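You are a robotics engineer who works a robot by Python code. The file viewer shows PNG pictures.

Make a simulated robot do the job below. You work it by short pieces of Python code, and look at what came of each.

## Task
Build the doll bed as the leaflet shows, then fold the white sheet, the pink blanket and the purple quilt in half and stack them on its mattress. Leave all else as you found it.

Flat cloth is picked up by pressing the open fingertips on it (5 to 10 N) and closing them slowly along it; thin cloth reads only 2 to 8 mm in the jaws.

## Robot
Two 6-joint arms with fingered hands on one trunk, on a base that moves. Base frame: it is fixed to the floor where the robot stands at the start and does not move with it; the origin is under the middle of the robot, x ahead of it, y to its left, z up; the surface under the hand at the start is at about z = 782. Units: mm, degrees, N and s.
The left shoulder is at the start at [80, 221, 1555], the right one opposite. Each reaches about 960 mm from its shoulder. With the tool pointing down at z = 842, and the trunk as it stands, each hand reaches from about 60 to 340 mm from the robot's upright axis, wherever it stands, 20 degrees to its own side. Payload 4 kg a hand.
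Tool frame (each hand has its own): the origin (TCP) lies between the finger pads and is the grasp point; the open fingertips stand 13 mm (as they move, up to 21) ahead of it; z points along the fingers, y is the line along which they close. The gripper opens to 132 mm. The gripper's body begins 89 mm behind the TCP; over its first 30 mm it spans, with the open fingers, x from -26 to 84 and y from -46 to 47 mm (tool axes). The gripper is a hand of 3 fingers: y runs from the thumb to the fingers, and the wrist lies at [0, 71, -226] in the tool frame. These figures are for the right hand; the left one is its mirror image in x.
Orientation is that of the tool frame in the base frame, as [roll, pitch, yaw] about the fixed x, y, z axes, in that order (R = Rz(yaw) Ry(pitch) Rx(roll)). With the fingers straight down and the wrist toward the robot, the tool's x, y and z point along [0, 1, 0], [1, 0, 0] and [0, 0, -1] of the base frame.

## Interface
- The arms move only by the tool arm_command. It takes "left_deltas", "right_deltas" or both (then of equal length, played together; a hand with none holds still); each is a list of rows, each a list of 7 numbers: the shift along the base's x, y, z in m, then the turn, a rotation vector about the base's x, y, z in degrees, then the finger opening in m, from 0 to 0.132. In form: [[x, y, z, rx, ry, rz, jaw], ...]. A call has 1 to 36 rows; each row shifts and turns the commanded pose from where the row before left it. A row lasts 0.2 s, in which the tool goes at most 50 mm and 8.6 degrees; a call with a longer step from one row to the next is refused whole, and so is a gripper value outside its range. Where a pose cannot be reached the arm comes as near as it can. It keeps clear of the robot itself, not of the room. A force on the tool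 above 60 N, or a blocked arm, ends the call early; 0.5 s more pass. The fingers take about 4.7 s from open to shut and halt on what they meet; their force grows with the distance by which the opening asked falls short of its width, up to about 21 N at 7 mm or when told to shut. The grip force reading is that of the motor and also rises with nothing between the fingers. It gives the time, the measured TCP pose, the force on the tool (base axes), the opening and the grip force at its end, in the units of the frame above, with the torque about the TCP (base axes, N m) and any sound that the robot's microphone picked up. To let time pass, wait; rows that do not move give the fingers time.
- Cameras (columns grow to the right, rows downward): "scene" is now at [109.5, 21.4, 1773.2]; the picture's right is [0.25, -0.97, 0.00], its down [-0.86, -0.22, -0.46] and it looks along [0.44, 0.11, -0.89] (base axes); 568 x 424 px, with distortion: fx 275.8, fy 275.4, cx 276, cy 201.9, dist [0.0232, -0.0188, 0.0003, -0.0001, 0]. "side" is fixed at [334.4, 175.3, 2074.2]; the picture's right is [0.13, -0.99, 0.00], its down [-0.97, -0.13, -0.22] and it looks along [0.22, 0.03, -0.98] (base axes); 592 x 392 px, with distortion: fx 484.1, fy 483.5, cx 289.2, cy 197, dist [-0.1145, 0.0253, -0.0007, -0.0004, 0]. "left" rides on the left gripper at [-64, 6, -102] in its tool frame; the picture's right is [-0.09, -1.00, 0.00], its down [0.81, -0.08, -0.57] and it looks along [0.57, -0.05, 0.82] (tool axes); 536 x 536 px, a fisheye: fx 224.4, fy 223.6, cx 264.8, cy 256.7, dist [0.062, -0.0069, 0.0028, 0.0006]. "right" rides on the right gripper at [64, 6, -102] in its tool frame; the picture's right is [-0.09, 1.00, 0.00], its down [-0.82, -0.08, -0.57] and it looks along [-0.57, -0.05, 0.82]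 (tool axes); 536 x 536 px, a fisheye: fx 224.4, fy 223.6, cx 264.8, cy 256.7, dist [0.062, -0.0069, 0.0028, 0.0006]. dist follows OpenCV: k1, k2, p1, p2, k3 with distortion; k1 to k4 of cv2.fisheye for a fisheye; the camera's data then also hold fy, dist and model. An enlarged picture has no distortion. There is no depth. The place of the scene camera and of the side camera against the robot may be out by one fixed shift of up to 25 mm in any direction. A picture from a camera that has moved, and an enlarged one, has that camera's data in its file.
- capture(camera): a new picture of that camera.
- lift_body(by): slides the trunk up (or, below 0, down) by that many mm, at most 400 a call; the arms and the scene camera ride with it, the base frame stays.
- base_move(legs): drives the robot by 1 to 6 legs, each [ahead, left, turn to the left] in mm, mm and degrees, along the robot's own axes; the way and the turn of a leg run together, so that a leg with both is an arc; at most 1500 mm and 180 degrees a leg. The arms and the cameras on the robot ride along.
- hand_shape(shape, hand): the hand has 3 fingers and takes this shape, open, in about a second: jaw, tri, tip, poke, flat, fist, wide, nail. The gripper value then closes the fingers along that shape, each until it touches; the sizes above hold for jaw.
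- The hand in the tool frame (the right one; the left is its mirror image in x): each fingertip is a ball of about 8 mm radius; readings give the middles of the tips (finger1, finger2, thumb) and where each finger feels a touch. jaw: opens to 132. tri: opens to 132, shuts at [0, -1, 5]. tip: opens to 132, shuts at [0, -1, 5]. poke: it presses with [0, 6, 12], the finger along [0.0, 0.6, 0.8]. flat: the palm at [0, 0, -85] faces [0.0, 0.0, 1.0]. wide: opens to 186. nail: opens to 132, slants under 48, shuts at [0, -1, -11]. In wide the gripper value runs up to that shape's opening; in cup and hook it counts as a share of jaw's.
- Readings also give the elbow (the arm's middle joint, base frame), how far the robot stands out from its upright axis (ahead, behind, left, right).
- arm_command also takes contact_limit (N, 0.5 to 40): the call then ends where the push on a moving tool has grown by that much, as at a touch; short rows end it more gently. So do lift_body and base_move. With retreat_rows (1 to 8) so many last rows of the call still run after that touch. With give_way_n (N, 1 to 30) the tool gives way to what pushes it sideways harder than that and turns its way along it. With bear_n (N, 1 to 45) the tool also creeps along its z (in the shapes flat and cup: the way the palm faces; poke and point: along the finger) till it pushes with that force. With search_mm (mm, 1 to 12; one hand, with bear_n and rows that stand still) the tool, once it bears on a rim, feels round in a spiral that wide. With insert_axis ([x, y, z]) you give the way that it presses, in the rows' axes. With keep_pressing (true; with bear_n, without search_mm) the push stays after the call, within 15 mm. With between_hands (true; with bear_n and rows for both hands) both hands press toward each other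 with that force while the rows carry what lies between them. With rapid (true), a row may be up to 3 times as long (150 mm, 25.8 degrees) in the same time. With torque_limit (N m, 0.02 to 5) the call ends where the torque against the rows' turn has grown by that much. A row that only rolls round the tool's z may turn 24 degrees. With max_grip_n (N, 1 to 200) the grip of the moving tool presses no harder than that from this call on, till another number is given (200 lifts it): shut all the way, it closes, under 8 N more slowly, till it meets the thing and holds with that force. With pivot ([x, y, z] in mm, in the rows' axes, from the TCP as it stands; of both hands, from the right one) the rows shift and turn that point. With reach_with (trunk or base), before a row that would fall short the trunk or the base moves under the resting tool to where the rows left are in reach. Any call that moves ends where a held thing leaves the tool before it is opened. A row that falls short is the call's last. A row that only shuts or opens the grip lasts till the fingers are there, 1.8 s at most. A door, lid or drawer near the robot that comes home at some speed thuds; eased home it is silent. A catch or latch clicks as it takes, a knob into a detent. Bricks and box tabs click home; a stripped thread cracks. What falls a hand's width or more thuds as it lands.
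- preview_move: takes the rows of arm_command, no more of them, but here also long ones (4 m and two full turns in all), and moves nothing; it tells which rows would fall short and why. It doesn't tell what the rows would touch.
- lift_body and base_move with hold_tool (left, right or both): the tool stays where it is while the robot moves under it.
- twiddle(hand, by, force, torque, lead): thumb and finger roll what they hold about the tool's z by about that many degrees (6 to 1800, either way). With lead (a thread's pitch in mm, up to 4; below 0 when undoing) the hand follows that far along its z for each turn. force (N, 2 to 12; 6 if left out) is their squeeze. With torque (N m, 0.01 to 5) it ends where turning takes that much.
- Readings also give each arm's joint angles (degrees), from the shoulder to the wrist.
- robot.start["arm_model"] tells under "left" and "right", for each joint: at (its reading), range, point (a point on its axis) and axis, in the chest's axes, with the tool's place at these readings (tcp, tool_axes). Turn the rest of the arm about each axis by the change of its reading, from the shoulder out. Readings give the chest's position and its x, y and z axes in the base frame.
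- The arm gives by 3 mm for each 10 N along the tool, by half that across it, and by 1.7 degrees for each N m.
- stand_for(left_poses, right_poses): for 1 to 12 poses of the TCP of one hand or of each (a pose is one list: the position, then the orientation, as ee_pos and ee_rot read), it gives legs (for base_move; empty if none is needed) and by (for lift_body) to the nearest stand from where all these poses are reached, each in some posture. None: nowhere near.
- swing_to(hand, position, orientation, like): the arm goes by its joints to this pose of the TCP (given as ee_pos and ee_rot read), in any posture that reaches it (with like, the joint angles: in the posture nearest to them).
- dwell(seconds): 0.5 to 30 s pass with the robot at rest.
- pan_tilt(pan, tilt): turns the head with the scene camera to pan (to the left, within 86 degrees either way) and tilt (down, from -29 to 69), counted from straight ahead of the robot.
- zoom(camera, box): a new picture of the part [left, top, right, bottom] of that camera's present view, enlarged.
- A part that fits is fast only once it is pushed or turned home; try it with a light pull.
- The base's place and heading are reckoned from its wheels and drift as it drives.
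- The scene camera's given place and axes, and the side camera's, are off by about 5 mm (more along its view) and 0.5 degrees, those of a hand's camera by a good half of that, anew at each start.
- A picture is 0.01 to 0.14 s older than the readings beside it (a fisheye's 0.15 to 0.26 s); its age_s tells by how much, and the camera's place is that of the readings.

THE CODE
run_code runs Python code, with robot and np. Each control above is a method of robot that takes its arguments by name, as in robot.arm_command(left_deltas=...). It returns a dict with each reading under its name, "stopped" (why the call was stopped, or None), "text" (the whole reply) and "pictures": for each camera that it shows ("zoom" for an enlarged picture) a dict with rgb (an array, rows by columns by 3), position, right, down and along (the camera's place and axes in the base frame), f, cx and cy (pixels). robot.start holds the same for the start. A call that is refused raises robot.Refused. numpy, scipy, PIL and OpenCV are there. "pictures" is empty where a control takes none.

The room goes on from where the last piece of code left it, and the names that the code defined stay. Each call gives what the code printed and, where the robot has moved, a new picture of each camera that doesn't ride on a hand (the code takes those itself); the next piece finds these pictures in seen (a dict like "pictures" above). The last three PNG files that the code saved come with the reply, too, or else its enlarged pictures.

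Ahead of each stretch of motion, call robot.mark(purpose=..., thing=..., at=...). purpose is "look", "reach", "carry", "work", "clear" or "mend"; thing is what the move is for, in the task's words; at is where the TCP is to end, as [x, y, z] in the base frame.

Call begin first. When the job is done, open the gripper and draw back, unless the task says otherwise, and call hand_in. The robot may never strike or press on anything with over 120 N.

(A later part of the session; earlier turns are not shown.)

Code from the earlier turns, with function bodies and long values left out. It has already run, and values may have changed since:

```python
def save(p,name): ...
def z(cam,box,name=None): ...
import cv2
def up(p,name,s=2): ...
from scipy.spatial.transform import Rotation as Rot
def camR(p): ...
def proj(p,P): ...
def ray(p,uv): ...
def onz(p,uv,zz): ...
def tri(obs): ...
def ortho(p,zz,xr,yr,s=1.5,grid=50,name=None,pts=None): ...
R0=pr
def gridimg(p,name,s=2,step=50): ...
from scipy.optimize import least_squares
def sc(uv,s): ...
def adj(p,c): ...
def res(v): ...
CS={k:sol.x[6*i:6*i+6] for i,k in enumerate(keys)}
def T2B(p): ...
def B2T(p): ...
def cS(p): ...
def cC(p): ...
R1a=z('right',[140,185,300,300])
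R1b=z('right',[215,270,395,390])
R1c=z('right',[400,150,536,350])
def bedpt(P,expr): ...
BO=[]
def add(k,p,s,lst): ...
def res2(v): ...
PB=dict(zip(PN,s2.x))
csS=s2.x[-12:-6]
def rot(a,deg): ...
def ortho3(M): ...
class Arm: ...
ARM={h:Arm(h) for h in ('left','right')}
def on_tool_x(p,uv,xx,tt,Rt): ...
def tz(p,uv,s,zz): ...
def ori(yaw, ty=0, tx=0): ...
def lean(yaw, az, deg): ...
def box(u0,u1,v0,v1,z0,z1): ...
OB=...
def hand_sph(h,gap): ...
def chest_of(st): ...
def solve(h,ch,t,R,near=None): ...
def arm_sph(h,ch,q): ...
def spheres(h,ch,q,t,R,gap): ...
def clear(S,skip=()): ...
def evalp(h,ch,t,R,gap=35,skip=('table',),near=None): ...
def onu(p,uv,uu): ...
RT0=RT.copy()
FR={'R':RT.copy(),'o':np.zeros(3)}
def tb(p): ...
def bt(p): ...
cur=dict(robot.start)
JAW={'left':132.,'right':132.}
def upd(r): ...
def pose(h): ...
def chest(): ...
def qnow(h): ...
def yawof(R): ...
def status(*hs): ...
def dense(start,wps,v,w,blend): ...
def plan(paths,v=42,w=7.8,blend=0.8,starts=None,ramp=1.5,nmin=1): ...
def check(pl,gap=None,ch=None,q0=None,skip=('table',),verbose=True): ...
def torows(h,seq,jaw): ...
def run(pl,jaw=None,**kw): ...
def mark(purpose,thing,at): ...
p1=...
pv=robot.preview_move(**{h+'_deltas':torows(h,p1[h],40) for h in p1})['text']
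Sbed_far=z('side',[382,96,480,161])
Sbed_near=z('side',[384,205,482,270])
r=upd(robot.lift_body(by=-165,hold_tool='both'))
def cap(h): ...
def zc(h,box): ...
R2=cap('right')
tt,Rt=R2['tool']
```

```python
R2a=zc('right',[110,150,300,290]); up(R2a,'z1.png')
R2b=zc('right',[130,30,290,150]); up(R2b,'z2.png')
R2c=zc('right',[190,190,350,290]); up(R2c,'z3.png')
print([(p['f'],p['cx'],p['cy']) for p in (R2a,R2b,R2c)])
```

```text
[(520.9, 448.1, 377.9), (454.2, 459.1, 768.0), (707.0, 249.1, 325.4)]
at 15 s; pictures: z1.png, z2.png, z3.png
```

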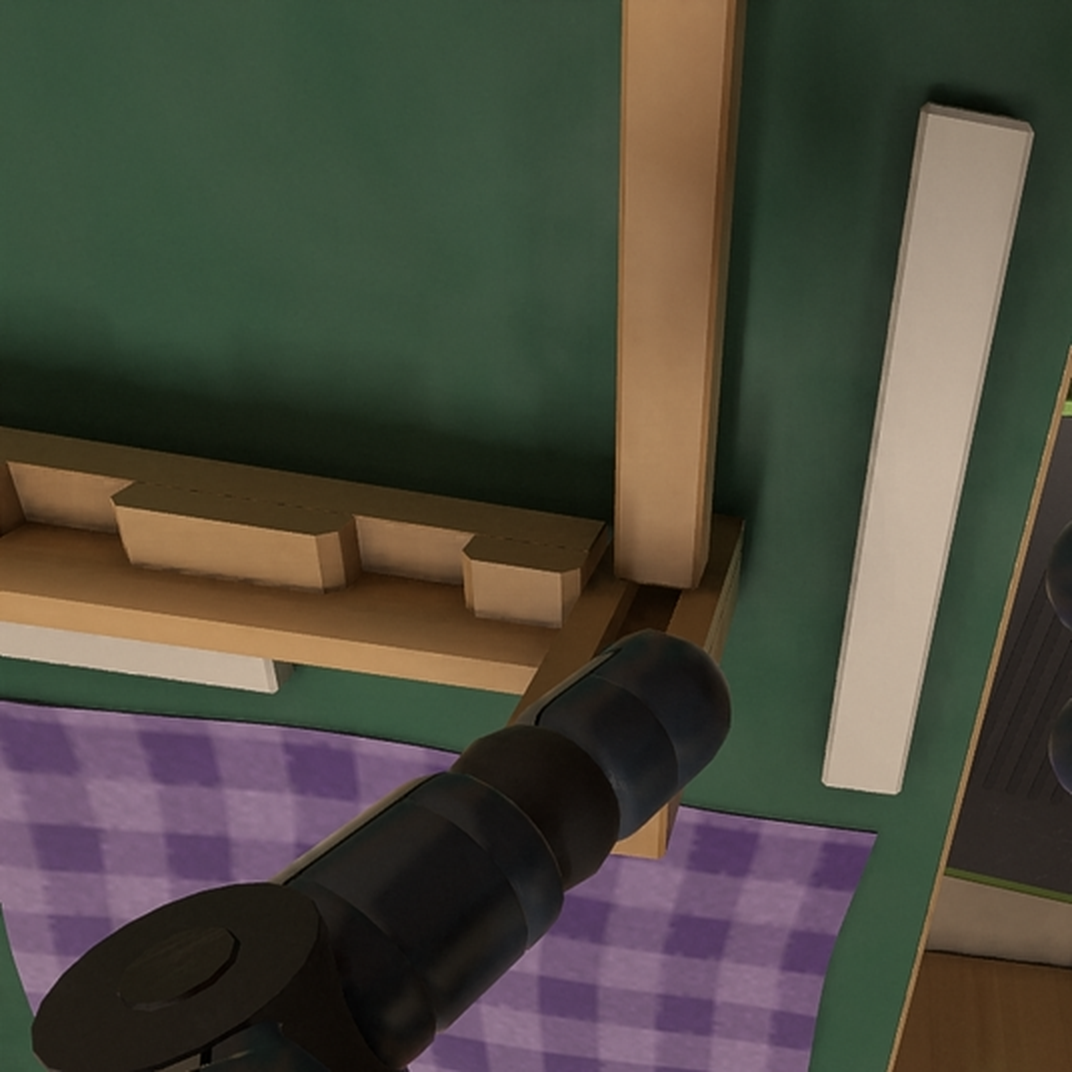

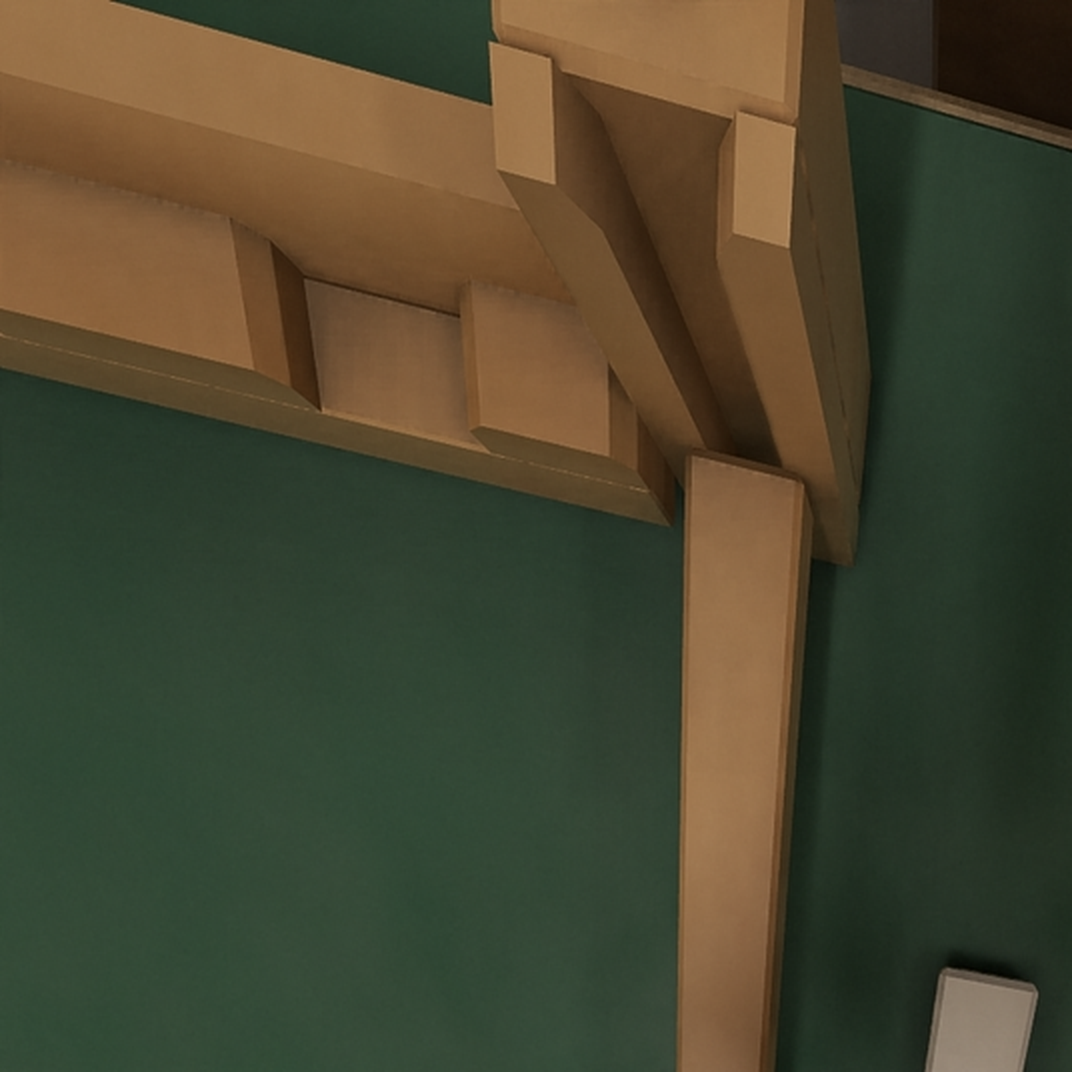

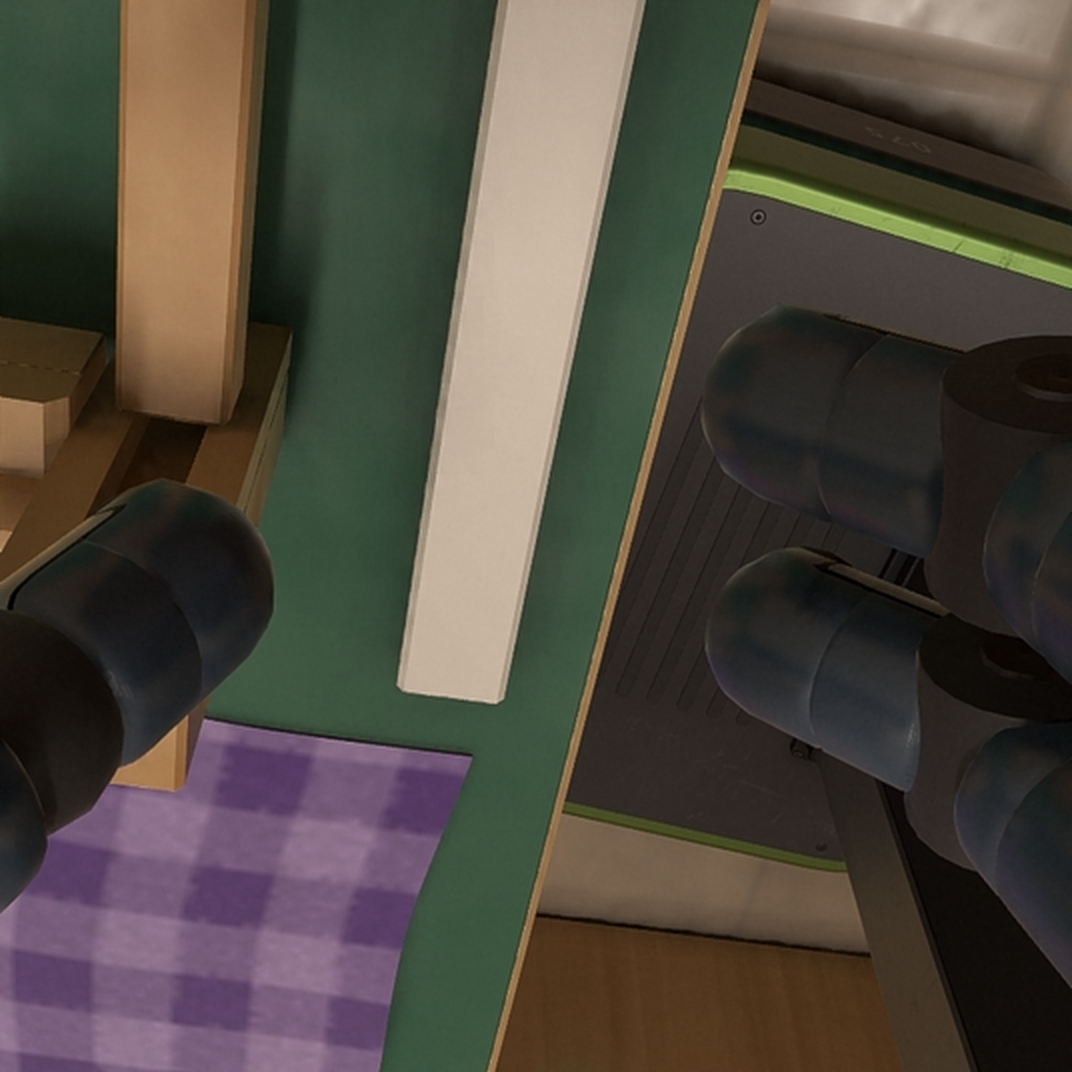

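```python
T0=(np.array(robot.start['right_ee_pos']),Rot.from_euler('xyz',robot.start['right_ee_rot'],degrees=True).as_matrix())
for p in (R0,R1a,R1b,R1c): p['tool']=T0
# observation: (view id, camera key, stance id, picture, expression, uv)
GO=[]
for k,p,e,uv in BO:
    if e in ('2*pitch+nt,-Wr,Hb',): continue
    if e=='-Lp-pa,Wo,0' or e=='Lp-pa,Wo,0' or e=='-Lp+pa,Wo,0': continue
    GO.append(('S' if k=='S' else 'r0',k,0,p,e,uv))
def addg(vid,k,st,p,s,lst):
    for e,uv in lst: GO.append((vid,k,st,p,e,np.array(sc(uv,s))))
addg('r2','R',1,R2a,2,[('-2*pitch+nb,Wl,Hl',(355,516)),('-2*pitch-nb,Wl,Hl',(475,534)),('-pitch+nb,Wl,Hl',(7,461)),('-pitch-nb,Wl,Hl',(134,481)),('-2*pitch+nt,Wl,Hb',(316,535)),('-pitch-nt,Wl,Hb',(117,506)),('-2*pitch-nt,Wl,Hb',(469,559)),('-Lp-pa,Wc,0',(743,520)),('-2*pitch+nt,Wb,Hb',(323,590))])
addg('r2','R',1,R2b,2,[('-Lp+pa,-Wc,Hf',(495,168)),('-Lp+gt,-Wc,Hf',(555,184)),('-Lp-gt,-Wc,Hf',(732,233)),('-Lp-pa,-Wc,Hf',(790,248)),('-Lp+pa,-Wg,Hf',(488,41)),('-Lp-pa,-Wg,Hf',(795,126)),('-Lp+gb,-Wc,Hf-ch',(600,228)),('-Lp-gb,-Wc,Hf-ch',(717,258)),
 ('-2*pitch+nt,-Wl,Hb',(254,370)),('-2*pitch+nb,-Wl,Hl',(322,410)),('-2*pitch-nt,-Wl,Hb',(481,427)),('-2*pitch+nt,-Wb,Hb',(230,217)),('-2*pitch-nt,-Wb,Hb',(469,281)),('-Lp-pa,-Wc,0',(853,566)),('-Lp+pa,-Wr,Hr',(520,209))])
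TIPS=[('R',R2c,np.array(cur['right_fingertips'][i]),np.array(sc(uv,2))) for i,uv in enumerate([(799,404),(790,631),(187,570)])]
PB.update(Wb=86.5,gt=8.5,gb=6,ch=6,Wg=86.5); PB.pop('Le',None)
CAL={'S':csS.copy(),'R':np.zeros(6),'L':np.zeros(6)}; ODO={0:np.zeros(3),1:np.zeros(3)}; VERR={}
def odo_fr(o):
    R=RT0@rot([0,0,1],o[2]); c=np.array([600,0,0.]); return R,RT0@(c+[o[0],o[1],0])-R@c
def tcam(p,k,cal,o,ve=None):
    # picture with its camera in the table frame
    q=dict(p)
    if k=='S':
        q=adj(p,cal); Rf,of=RT0,np.zeros(3)
    elif k=='C':
        q=adj(p,cal); Rf,of=odo_fr(o)
    else:
        tt,Rt=p['tool']; q=adj(p,np.r_[Rt@cal[:3],Rt@cal[3:]]+(0 if ve is None else ve)); Rf,of=odo_fr(o)
    q['position']=(q['position']-of)@Rf
    for a in ('right','down','along'): q[a]=np.asarray(q[a])@Rf
    return q
def bedp(P,e):
    a,b,h=eval(e,{},P) if isinstance(e,str) else e; t=np.radians(P['yaw'])
    return np.array([P['u0']+a*np.cos(t)-b*np.sin(t),P['v0']+a*np.sin(t)+b*np.cos(t),P['zt']+h])
def fitall(verbose=True):
    pn=list(PB); vids=sorted({g[0] for g in GO if g[1]!='S'}); sts=[s for s in ODO if s!=0]
    x0=np.r_[[PB[k] for k in pn],CAL['S'],CAL['R'],CAL['L'],np.concatenate([ODO[s] for s in sts]),np.concatenate([VERR.get(v,np.zeros(6)) for v in vids])]
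    def unpack(x):
        i=len(pn); P=dict(zip(pn,x[:i])); cal={'S':x[i:i+6],'R':x[i+6:i+12],'L':x[i+12:i+18]}; i+=18
        od={0:np.zeros(3)}
        for s in sts: od[s]=x[i:i+3]; i+=3
        return P,cal,od,{v:x[i+6*j:i+6*j+6] for j,v in enumerate(vids)}
    def f(x):
        P,cal,od,ve=unpack(x); r=[]; cache={}
        for vid,k,st,p,e,uv in GO:
            if id(p) not in cache: cache[id(p)]=tcam(p,k,cal[k],od[st],ve.get(vid))
            r+=list((proj(cache[id(p)],bedp(P,e))-uv)/0.6)
        for k,p,tip,uv in TIPS:
            tt,Rt=p['tool']; r+=list((proj(adj(p,np.r_[Rt@cal[k][:3],Rt@cal[k][3:]]),tt+Rt@tip)-uv)/3)
        r+=list((cal['S']-CS['S'])/[6,6,6,.2,.2,.2])+[(P['zt']-782)/1]
        for k in 'RL': r+=list(cal[k]/[2,2,2,.25,.25,.25])
        for s in sts: r+=list(od[s]/[15,15,1.5])
        for v in vids: r+=list(ve[v]/[.5,.5,.5,.08,.08,.08])
        return np.array(r)
    s=least_squares(f,x0,loss='soft_l1',x_scale='jac'); P,cal,od,ve=unpack(s.x)
    PB.update(P); CAL.update(cal); ODO.update(od); VERR.update(ve); rr=f(s.x)
    if verbose:
        print({k:round(float(v),2) for k,v in PB.items()}); print({k:v.round(2).tolist() for k,v in CAL.items()},{k:v.round(2).tolist() for k,v in ODO.items()}); print({k:v.round(2).tolist() for k,v in VERR.items()})
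        e=rr[:2*len(GO)].reshape(-1,2)*.6; print('rms',np.sqrt((e**2).mean()).round(2),[(GO[i][0],GO[i][4],e[i].round(1).tolist()) for i in range(len(GO)) if np.abs(e[i]).max()>1.5]); print('tips',(rr[2*len(GO):2*len(GO)+2*len(TIPS)]*3).round(1))
ST=1
def setfr(): FR['R'],FR['o']=odo_fr(ODO[ST])
def tc(p,k): return tcam(p,k,CAL[k],ODO[ST] if k!='S' else None)
fitall(); setfr()
q=tc(R2a,'R')
for zz in (790,791,792): print([onz(q,sc(uv,2),zz).round(1).tolist() for uv in [(921,113),(1033,133),(902,791),(822,783)]])
status('right')
```

```text
{'u0': 666.32, 'v0': -249.87, 'yaw': 0.11, 'zt': 782.83, 'Lp': 188.06, 'Wp': 95.98, 'Hf': 104.99, 'Hh': 135.68, 'hp': 10.99, 'pa': 14.27, 'Wc': 79.27, 'Wo': -234.8, 'Wr': 89.86, 'Wro': 96.57, 'Hr': 67.74, 'Hl': 44.78, 'Hb': 55.88, 'Wl': 73.23, 'pitch': 68.78, 'nt': 15.28, 'nb': 12.22, 'Hc': 43.12, 'ca': 8.8, 'Wb': 86.18, 'gt': 8.59, 'gb': 5.96, 'ch': 5.78, 'Wg': 86.39}
{'S': [-5.47, -15.08, 6.42, -0.03, -0.06, 0.08], 'R': [0.56, 0.85, -0.35, 0.1, 0.1, 0.08], 'L': [-0.0, -0.0, -0.0, 0.0, -0.0, 0.0]} {0: [0.0, 0.0, 0.0], 1: [2.81, 1.69, 0.04]}
{'r0': [0.03, -0.01, -0.16, 0.0, 0.01, -0.01], 'r2': [-0.0, -0.0, -0.03, -0.01, 0.0, 0.0]}
rms 3.2 [('S', 'Lp-ca,-Wc,Hc', [1.6, 0.1]), ('r0', '-Lp+pa,Wro,Hr', [-1.5, 1.1]), ('r0', '-Lp+pa,Wr,Hr', [-0.5, -1.6]), ('r0', '-pitch+nt,-Wl,Hb', [1.5, 0.4]), ('r0', '-nb,-Wl,Hl', [-1.5, -0.3]), ('r2', '-Lp+pa,-Wr,Hr', [41.2, 7.8])]
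tips [ 4.1 -2.5 -0.3  0.5 -3.5  3. ]
[[435.6, -265.8, 790.0], [412.6, -266.2, 790.0], [410.3, -97.1, 790.0], [434.0, -96.0, 790.0]]
[[435.7, -265.8, 791.0], [412.7, -266.2, 791.0], [410.4, -97.9, 791.0], [434.0, -96.8, 791.0]]
[[435.7, -265.9, 792.0], [412.8, -266.3, 792.0], [410.6, -98.6, 792.0], [434.0, -97.5, 792.0]]
t 15.5 stopped None
right [ 432.4 -215.6  932.6] yaw -164.9 zax [ 0.002  0.    -1.   ] F [ 0.6  0.3 -0.3] gap 37.8 grip 0.0 q [ 46. -25. 115.  38. -76. 108.]
at 15 s; pictures: none, as the robot has not moved
```

```python
GO[:]=[g for g in GO if not (g[0]=='r2' and g[4]=='-Lp+pa,-Wr,Hr')]; PB.pop('Wo'); fitall(False); setfr(); print(PB['zt'],ODO)
def hand_sph(h,gap):
    sx=1 if h=='right' else -1; S=[]
    for yy in (-24,0,24):
        for zz in (-108,-128): S.append([0,yy,zz,27 if yy==0 else 23])
    S+= [[sx*66,6,-104,20],[sx*42,6,-112,10]]
    wt=np.array([0,70.7,-225.6]); fa=np.array([0,-.639,.769])
    for d in (35,70,100): S.append([*(wt+fa*d),38])
    t=gap/2+8; mid=np.interp(t,[8,27.5,74,102],[43,49.5,57,72]); dis=np.interp(t,[8,27.5,74,102],[23,38.5,68,90]); zd=np.interp(t,[8,27.5,74],[-14,-16,-21]); zm=-50
    for xx,sg in ((12,1),(-12,1),(0,-1)):
        S+=[[xx,sg*t,4.5,8],[xx,sg*(t+dis)/2,(zd+4.5)/2,8.5],[xx,sg*dis,zd,9],[xx,sg*(dis+mid)/2,(zm+zd)/2,10],[xx,sg*mid,zm,11.5],[xx,sg*(mid+27)/2,(zm-92)/2,12]]
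    return np.array(S,float)
OB['crossN']=box(469.5,487,-329,-171,806,826); OB['crossF']=box(845.5,863,-329,-171,806,826)
def pv(pl,jaw=None):
    rows={h+'_deltas':torows(h,pl[h],(jaw or {}).get(h,JAW[h]))[:36] for h in pl}; t=robot.preview_move(**rows)['text']
    ok='every row is in reach' in t
    if not ok: print(t)
    return ok
p=plan({'right':[((412,-196,880),ori(-179.3)),((411.5,-193,803),ori(-179.3))]}); check(p,gap=50)
if pv(p):
    mark('reach','first slat',(411.5,-193,795))
    run(p,jaw={'right':50}); status('right')
    p=plan({'right':[((411.5,-193,791),ori(-179.3))]},v=2,ramp=.5)
    run(p,contact_limit=3); status('right'); print(cur['right_fingertips'])
    R3=cap('right'); up(R3,'z1.png')
```

```text
782.7956318181213 {0: array([0., 0., 0.]), 1: array([ 3.04822669e+00,  1.53644355e+00, -9.17623958e-04])}
right 6 rows; joint margin (33, 0, 2) arm (118.5, 'rdoor13', 0) hand (5.7, 'crossN26', 5) held (999,) dq 7 q end [ 42. -25.  93.  42. -48. 107.]
  arm to arm (149, 2, 5, 4)
right hand would fall short: row 1, 2, 3, 4 (row 1: the arm would meet the robot's body; short by 7.0 mm and 2.0 degrees; no clear posture reaches the last pose from here; it does with the base 100.0 mm ahead and 0.0 to the left; it does with the tool turned by [2.0, -15.0, 0.0] degrees about the base axes; with reach_with the robot looks for a place from which the rows are in reach)
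right fingertips at the last pose, as now bent (base frame): [[410.0, -156.0, 798.0], [406.0, -132.0, 798.0], [463.0, -137.0, 799.0]]
at 15 s; pictures: scene, side
```

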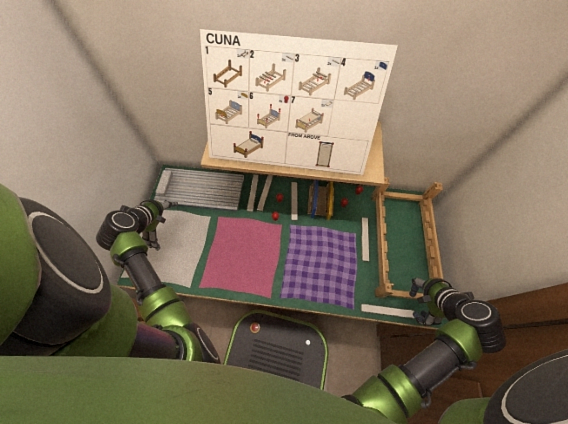

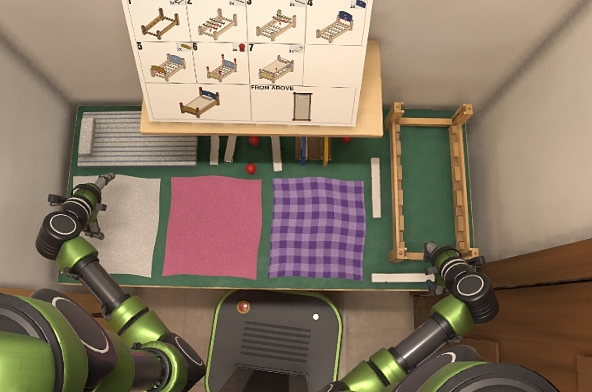

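```python
def elbow_r(h,q): return ARM[h].fk(q)[0][2]
def probe(h,t,R,via=None):
    wps=(via or [])+[(t,R)]
    rows=torows(h,[(np.asarray(a,float),b) for a,b in wps],JAW[h]); tx=robot.preview_move(**{h+'_deltas':rows})['text'].split('\n')[0]
    q=solve(h,chest(),t,R,qnow(h)); return tx,q,(None if q is None else elbow_r(h,q))
via=[((470,-260,900),ori(-170))]
for t,R in [((411.5,-193,795),ori(-179)),((411.5,-230,795),ori(-179)),((411.5,-193,756),ori(-179)),((411.5,-230,756),ori(-179)),((411.5,-210,756),ori(-179)),((411.5,-210,795),lean(-179,-90,8)),((411.5,-230,795),lean(-179,-90,8)),((411.5,-193,795),lean(-179,90,8)),((411.5,-160,795),lean(-179,90,8)),((411.5,-210,795),lean(-179,0,4)),((440,-193,795),ori(-179)),((460,-193,795),ori(-179)),((528,-260,841),ori(-179)),((528,-260,950),ori(-179)),((528,-260,1050),ori(-179)),((478,-222,1040),ori(-179)),((500,-100,1000),ori(-179))]:
    tx,q,e=probe('right',t,R,via); print(t,R[:,2].round(2),q[:3].round(0),e.round(0),tx[:150])
print(elbow_r('right',qnow('right')))
```

```text
(411.5, -193, 795) [ 0.  0. -1.] [ 42. -25.  91.] [ -14. -140. -357.] every row is in reach
(411.5, -230, 795) [ 0.  0. -1.] [ 49. -21.  89.] [  13. -149. -364.] every row is in reach
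(411.5, -193, 756) [ 0.  0. -1.] [ 43. -21.  81.] [   2. -154. -363.] every row is in reach
(411.5, -230, 756) [ 0.  0. -1.] [ 49. -17.  79.] [  27. -165. -369.] every row is in reach
(411.5, -210, 756) [ 0.  0. -1.] [ 46. -20.  80.] [  14. -158. -366.] every row is in reach
(411.5, -210, 795) [-0.    0.14 -0.99] [ 51. -19.  87.] [  21. -155. -367.] every row is in reach
(411.5, -230, 795) [-0.    0.14 -0.99] [ 54. -17.  85.] [  34. -165. -370.] every row is in reach
(411.5, -193, 795) [-0.   -0.14 -0.99] [ 35. -28.  92.] [ -38. -143. -350.] right hand would fall short: row 2 (row 2: the arm would meet the robot's body; short by 40.0 mm and 4.0 degrees; no clear posture reaches the last po
(411.5, -160, 795) [-0.   -0.14 -0.99] [ 24. -30.  94.] [ -65. -159. -344.] right hand would fall short: row 2 (row 2: the arm would meet the robot's body; short by 71.0 mm and 5.0 degrees; no clear posture reaches the last po
(411.5, -210, 795) [-0.07  0.   -1.  ] [ 42. -22.  90.] [  -1. -152. -362.] every row is in reach
(440, -193, 795) [ 0.  0. -1.] [ 36. -22.  89.] [  -9. -160. -362.] every row is in reach
(460, -193, 795) [ 0.  0. -1.] [ 32. -20.  88.] [  -1. -173. -366.] every row is in reach
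(528, -260, 841) [ 0.  0. -1.] [34. -9. 87.] [  59. -211. -376.] every row is in reach
(528, -260, 950) [ 0.  0. -1.] [ 34. -12. 108.] [  45. -201. -375.] every row is in reach
(528, -260, 1050) [ 0.  0. -1.] [ 34.  -9. 123.] [  58. -210. -376.] every row is in reach
(478, -222, 1040) [ 0.  0. -1.] [ 35. -20. 130.] [   2. -171. -366.] every row is in reach
(500, -100, 1000) [ 0.  0. -1.] [  4. -27. 128.] [ -58. -212. -352.] right hand would fall short: row 2 (row 2: the arm would meet the robot's body; short by 82.0 mm and 4.0 degrees; another posture of the arm reaches t
[  -9.27834571 -135.4047487  -356.66646227]
at 15 s; pictures: scene, side
```

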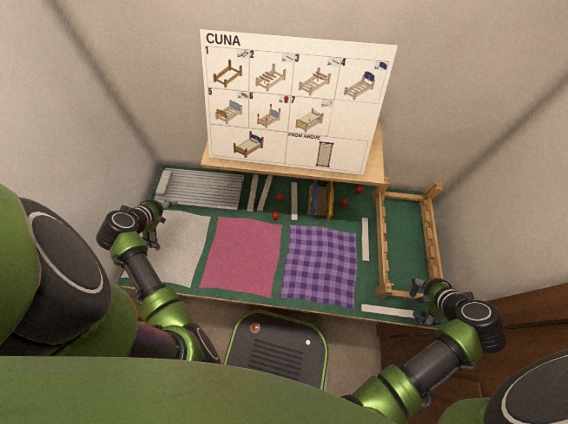

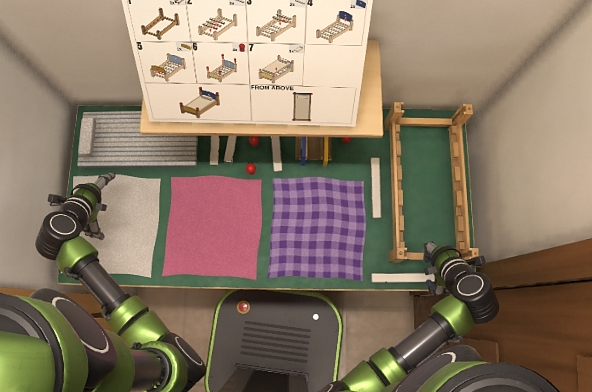

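```python
for h in ARM: ARM[h].rng[1,0]=-25.5
p=plan({'right':[((426,-232,885),ori(-173)),((413,-218,835),ori(-179.3)),((411.5,-207,803),ori(-179.3))]},v=35); check(p,gap=50)
print([solve('right',chest(),t,R)[1].round(1) for t,R in p['right']])
if pv(p):
    mark('reach','first slat',(411.5,-207,795))
    run(p,jaw={'right':50}); status('right')
    p=plan({'right':[((411.5,-207,791),ori(-179.3))]},v=2,ramp=.5)
    run(p,contact_limit=3); status('right'); print(cur['right_fingertips'])
    R3=cap('right'); up(R3,'z1.png')
```

```text
right 6 rows; joint margin (1, 0, 1) arm (110.6, 'rdoor13', 1) hand (5.7, 'crossN26', 5) held (999,) dq 6 q end [ 45. -24.  92.  42. -50. 105.]
  arm to arm (157, 3, 5, 4)
[np.float64(-24.3), np.float64(-23.9), np.float64(-24.0), np.float64(-24.4), np.float64(-24.2), np.float64(-23.9)]
["right joints allow a turn about the tool's z of: [0.0, -280.0]", 'stops so far: 1']
t 17.2 stopped None
right [ 411.2 -207.2  803.5] yaw -179.4 zax [-0.002 -0.002 -1.   ] F [-0.2 -0.3  0.2] gap 49.6 grip 0.1 q [ 46. -24.  92.  42. -50. 104.]
["right joints allow a turn about the tool's z of: [10.0, -280.0]", 'stops so far: 1', "stopped in row 4 (right hand): the force on the tool changed by as much as was asked; the commanded pose now lies on the row's line, as far along as the tool got"]
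t 18.6 stopped stopped in row 4 (right hand): the force on the tool changed by as much as was asked; the commanded pose now lies on the row's line, as far along as the tool got
right [ 411.2 -206.6  800.1] yaw -179.4 zax [ 0.  0. -1.] F [-0.8 -0.2  0. ] gap 49.9 grip 0.1 q [ 46. -24.  92.  43. -50. 103.]
[[12.4, 33.0, 5.1], [-12.0, 32.1, 4.9], [0.4, -34.3, 4.3]]
at 19 s; pictures: scene, side, z1.png
```

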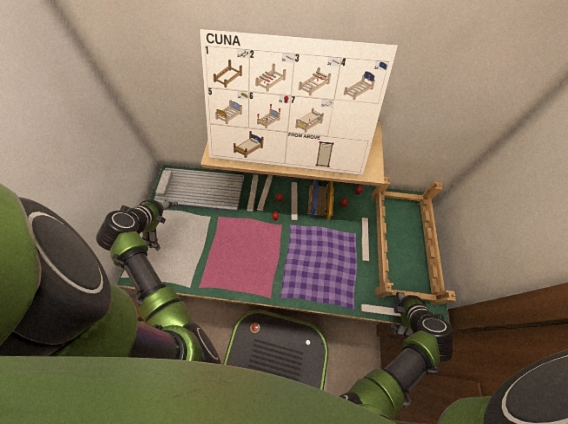

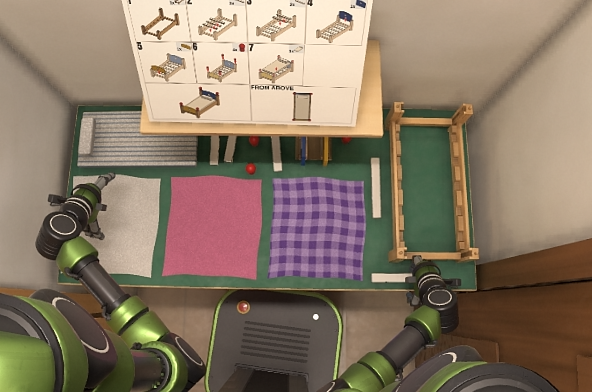

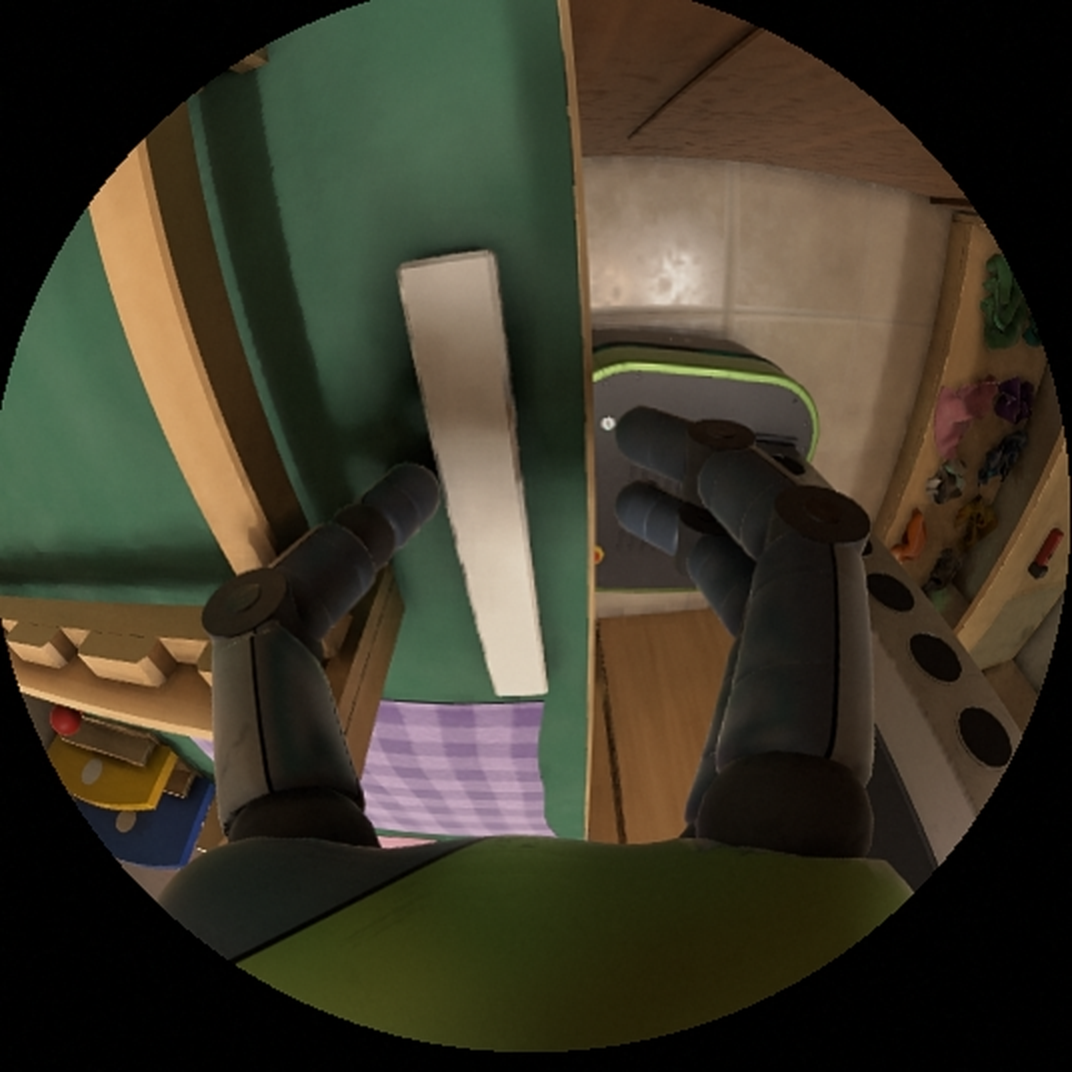

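```python
def shift(a,b,box):
    x0,y0,x1,y1=box; A=cv2.cvtColor(a['rgb'],cv2.COLOR_RGB2GRAY).astype('f4'); B=cv2.cvtColor(b['rgb'],cv2.COLOR_RGB2GRAY).astype('f4')
    m=25; X0,Y0=max(x0-m,0),max(y0-m,0); R=cv2.matchTemplate(B[Y0:y1+m,X0:x1+m],A[y0:y1,x0:x1],cv2.TM_CCOEFF_NORMED); _,v,_,l=cv2.minMaxLoc(R)
    d=[l[0]+X0-x0,l[1]+Y0-y0]
    try:
        d[0]+=.5*(R[l[1],l[0]-1]-R[l[1],l[0]+1])/(R[l[1],l[0]-1]-2*R[l[1],l[0]]+R[l[1],l[0]+1]); d[1]+=.5*(R[l[1]-1,l[0]]-R[l[1]+1,l[0]])/(R[l[1]-1,l[0]]-2*R[l[1],l[0]]+R[l[1]+1,l[0]])
    except Exception: pass
    return np.round(d,2),round(v,2)
def bedshift():
    f=z('side',[382,96,480,161]); n=z('side',[384,205,482,270])
    print('bed shift px (0.41mm): FL',shift(Sbed_far,f,(65,35,140,115)),'FR',shift(Sbed_far,f,(478,40,555,120)),'NL',shift(Sbed_near,n,(68,245,145,328)),'NR',shift(Sbed_near,n,(502,250,580,332)))
    return f,n
f,n=bedshift(); up(n,'z1.png')
R3a=zc('right',[170,110,290,230]); up(R3a,'z2.png')
R3b=zc('right',[90,200,290,370]); up(R3b,'z3.png')
```

```text
bed shift px (0.41mm): FL (array([ 0.46, -2.15], dtype=float32), 0.95) FR (array([ 0.4 , -1.72], dtype=float32), 0.98) NL (array([-0.74, -2.51], dtype=float32), 0.96) NR (array([-0.41, -1.02], dtype=float32), 0.68)
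at 19 s; pictures: z1.png, z2.png, z3.png
```

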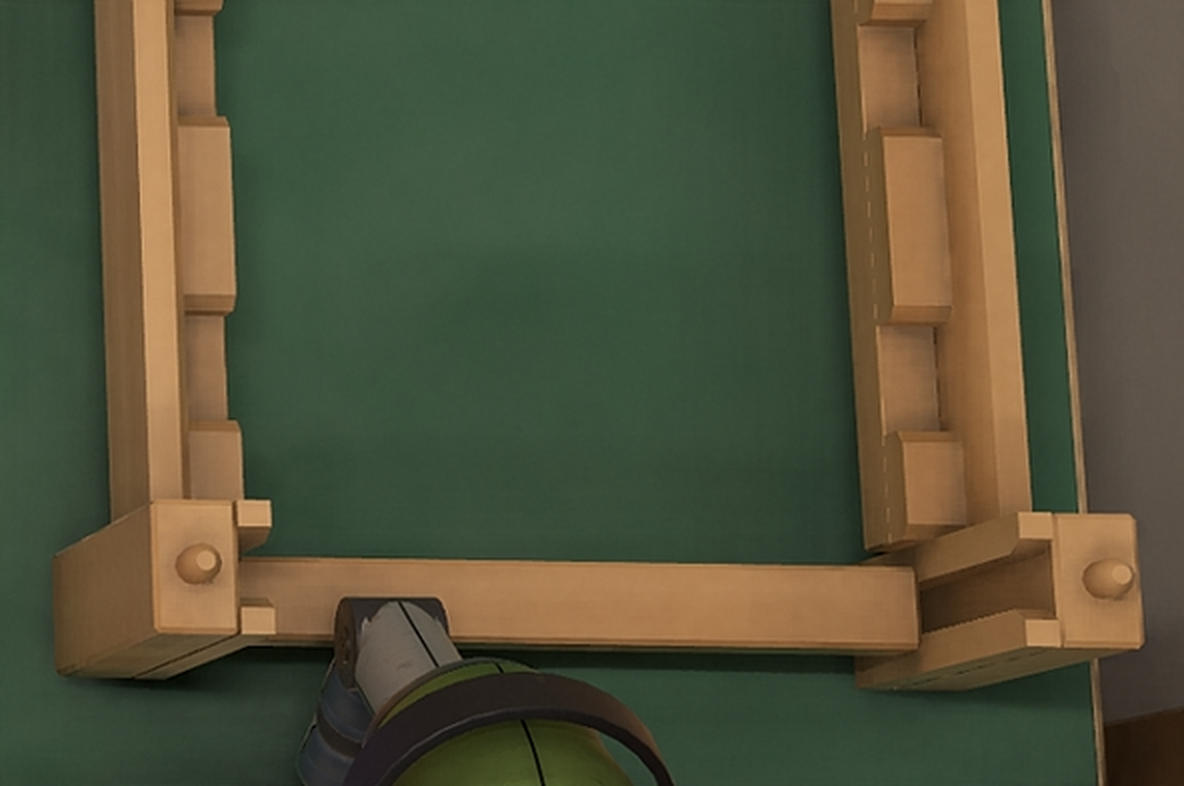

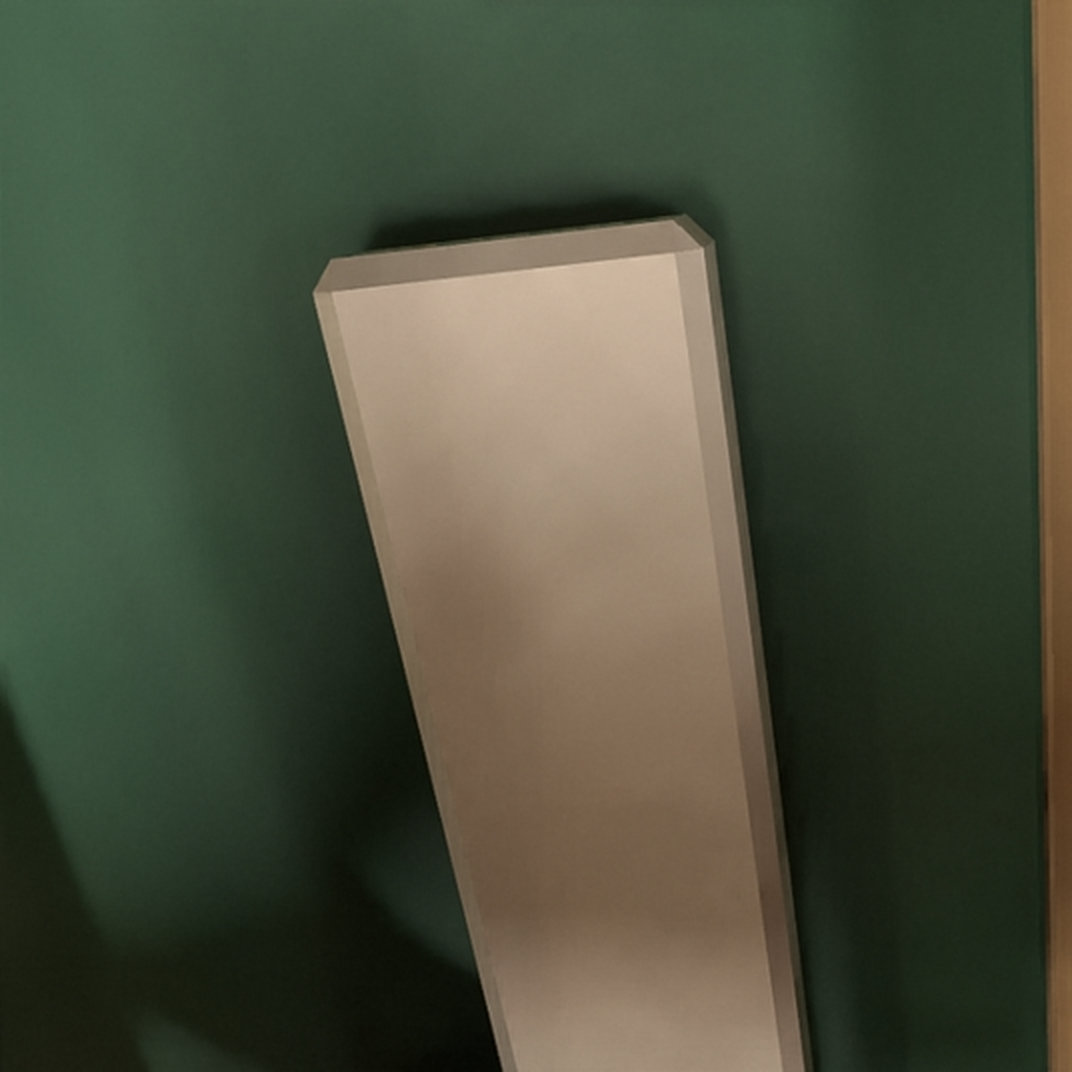

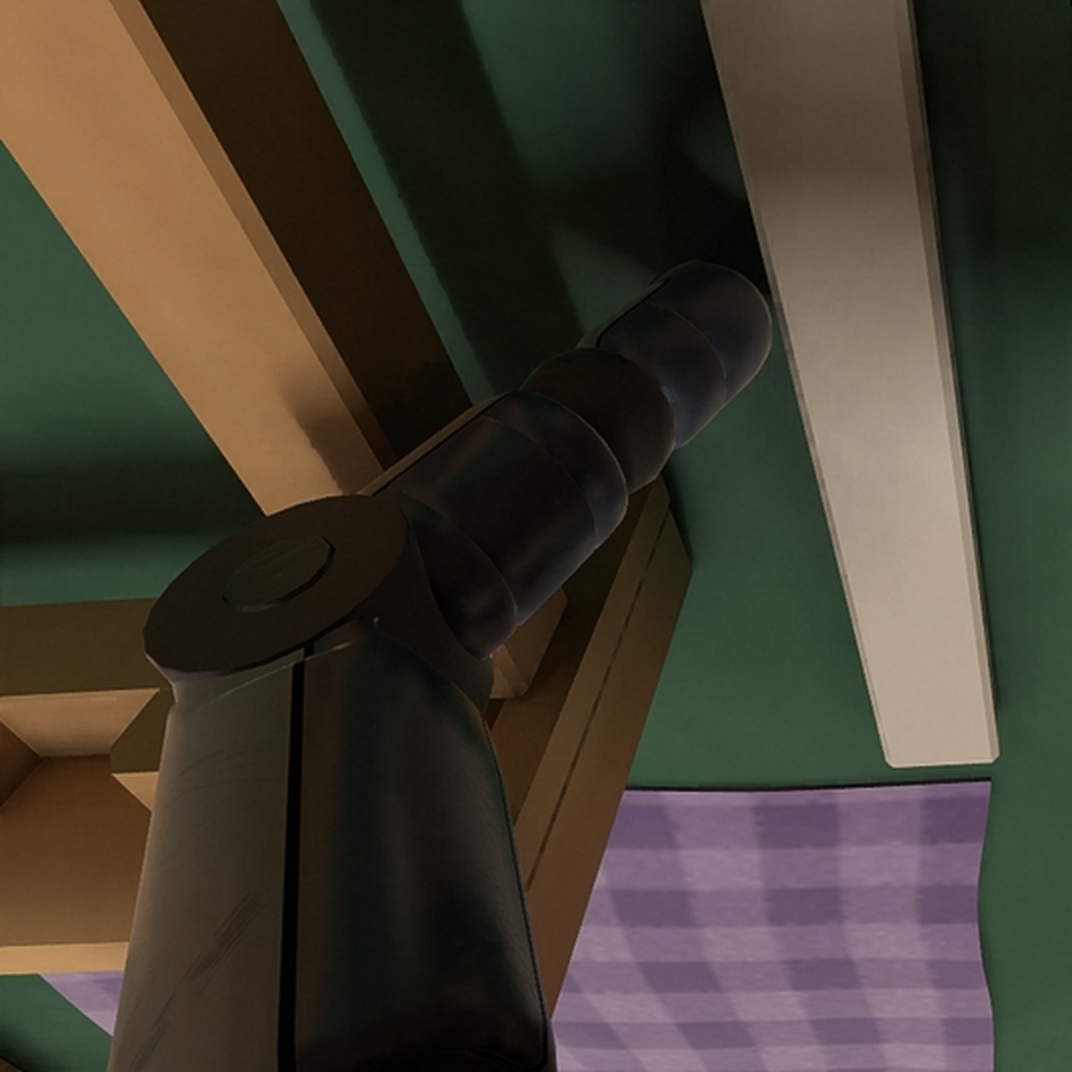

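```python
a=tc(R2a,'R'); b=tc(R3a,'R'); c=tc(R3b,'R')
print(tri([(a,sc((925,114),2)),(b,sc((332,292),2))]),tri([(a,sc((1024,131),2)),(b,sc((675,253),2))]))
print(tri([(a,sc((828,787),2)),(c,sc((892,767),2))]),tri([(a,sc((896,793),2)),(c,sc((991,764),2))]))
print(tri([(a,sc((877,833),2)),(c,sc((991,781),2))]))
_hs=hand_sph
def hand_sph(h,gap):
    S=_hs(h,gap)
    for k in range(3): S[11+6*k+2,3]+=2; S[11+6*k+3,3]+=4.5; S[11+6*k+4,3]+=1
    return S
mark('reach','first slat',(408.5,-207,795))
p=plan({'right':[((409,-207,799),ori(-179.3)),((408.5,-207,791),ori(-179.3))]},v=2,ramp=.5,blend=.3)
run(p,contact_limit=3); status('right'); print(cur['right_fingertips'])
```

```text
(array([ 434.93988367, -266.21068652,  795.70943244]), [0.2, 0.2]) (array([ 414.99209705, -266.5156386 ,  794.80441188]), [0.0, 0.0])
(array([ 432.65207728, -100.18368511,  796.6885058 ]), [0.5, 0.5]) (array([ 412.9867189 , -102.31218184,  798.2029075 ]), [0.1, 0.1])
(array([414.52886636, -77.37666855, 786.6119421 ]), [0.1, 0.1])
["right joints allow a turn about the tool's z of: [10.0, -280.0]", 'stops so far: 1', "stopped in row 6 (right hand): the force on the tool changed by as much as was asked; the commanded pose now lies on the row's line, as far along as the tool got"]
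t 20.3 stopped stopped in row 6 (right hand): the force on the tool changed by as much as was asked; the commanded pose now lies on the row's line, as far along as the tool got
right [ 408.7 -207.4  796.6] yaw -178.9 zax [ 0.002  0.    -1.   ] F [-0.2  0.3  2.9] gap 49.3 grip 0.0 q [ 47. -24.  91.  43. -50. 102.]
[[12.4, 33.0, 5.1], [-12.0, 32.1, 4.9], [0.4, -34.3, 4.3]]
at 20 s; pictures: scene, side
```

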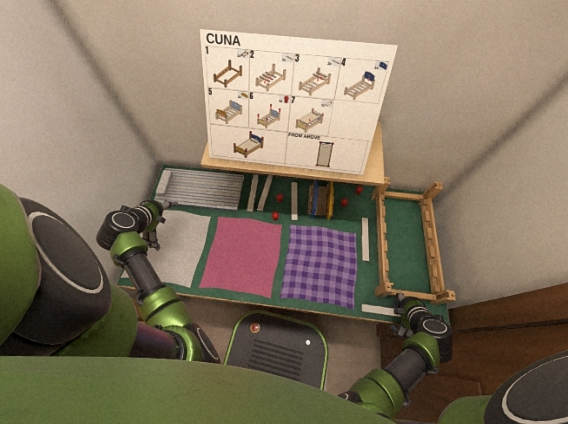

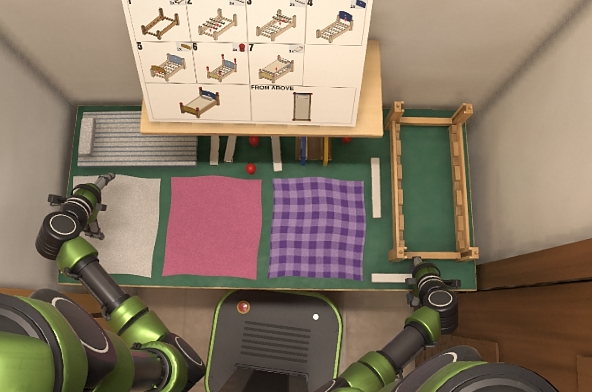

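```python
def step(h,d=(0,0,0),jaw=None,n=1,**kw):
    j=JAW[h] if jaw is None else jaw; row=[*(FR['R']@np.array(d,float)/1000/n),0,0,0,j/1000]
    r=upd(robot.arm_command(**{h+'_deltas':[[float(x) for x in row]]*n},**kw)); JAW[h]=j; return r
def extra(r): return [l for l in r['text'].split('\n') if not any(l.startswith(k) for k in ('t:','left_e','right_e','left_f','right_f','left_g','right_g','left_s','right_s','left_j','right_j','trunk','robot x','stands','chest','head','stops so','left joints','right joints'))]
rows=[[0,0,.0013,0,0,0,.050],[0,0,0,0,0,0,.008],[0,0,0,0,0,0,.008]]
r=upd(robot.arm_command(right_deltas=rows,max_grip_n=14)); JAW['right']=8; status('right'); print(extra(r),cur['right_fingertips'])
R4=cap('right'); up(R4,'z1.png')
```

```text
t 22.3 stopped None
right [ 409.5 -207.2  797.3] yaw -178.9 zax [-0.002 -0.002 -1.   ] F [ 0.3 -0.3  0.3] gap 20.5 grip 13.6 q [ 47. -24.  91.  43. -50. 102.]
['left_mean force: [0.13, 0.22, 0.6]', 'right_mean force: [0.3, -0.2, 0.28]', 'right_touch: [[11.6, 13.0, 4.8], [-11.6, 12.2, 4.6], [-0.8, -9.8, 3.1]]'] [[11.6, 19.0, 5.3], [-11.8, 17.0, 4.9], [-0.1, -16.2, 3.0]]
at 22 s; pictures: scene, side, z1.png
```

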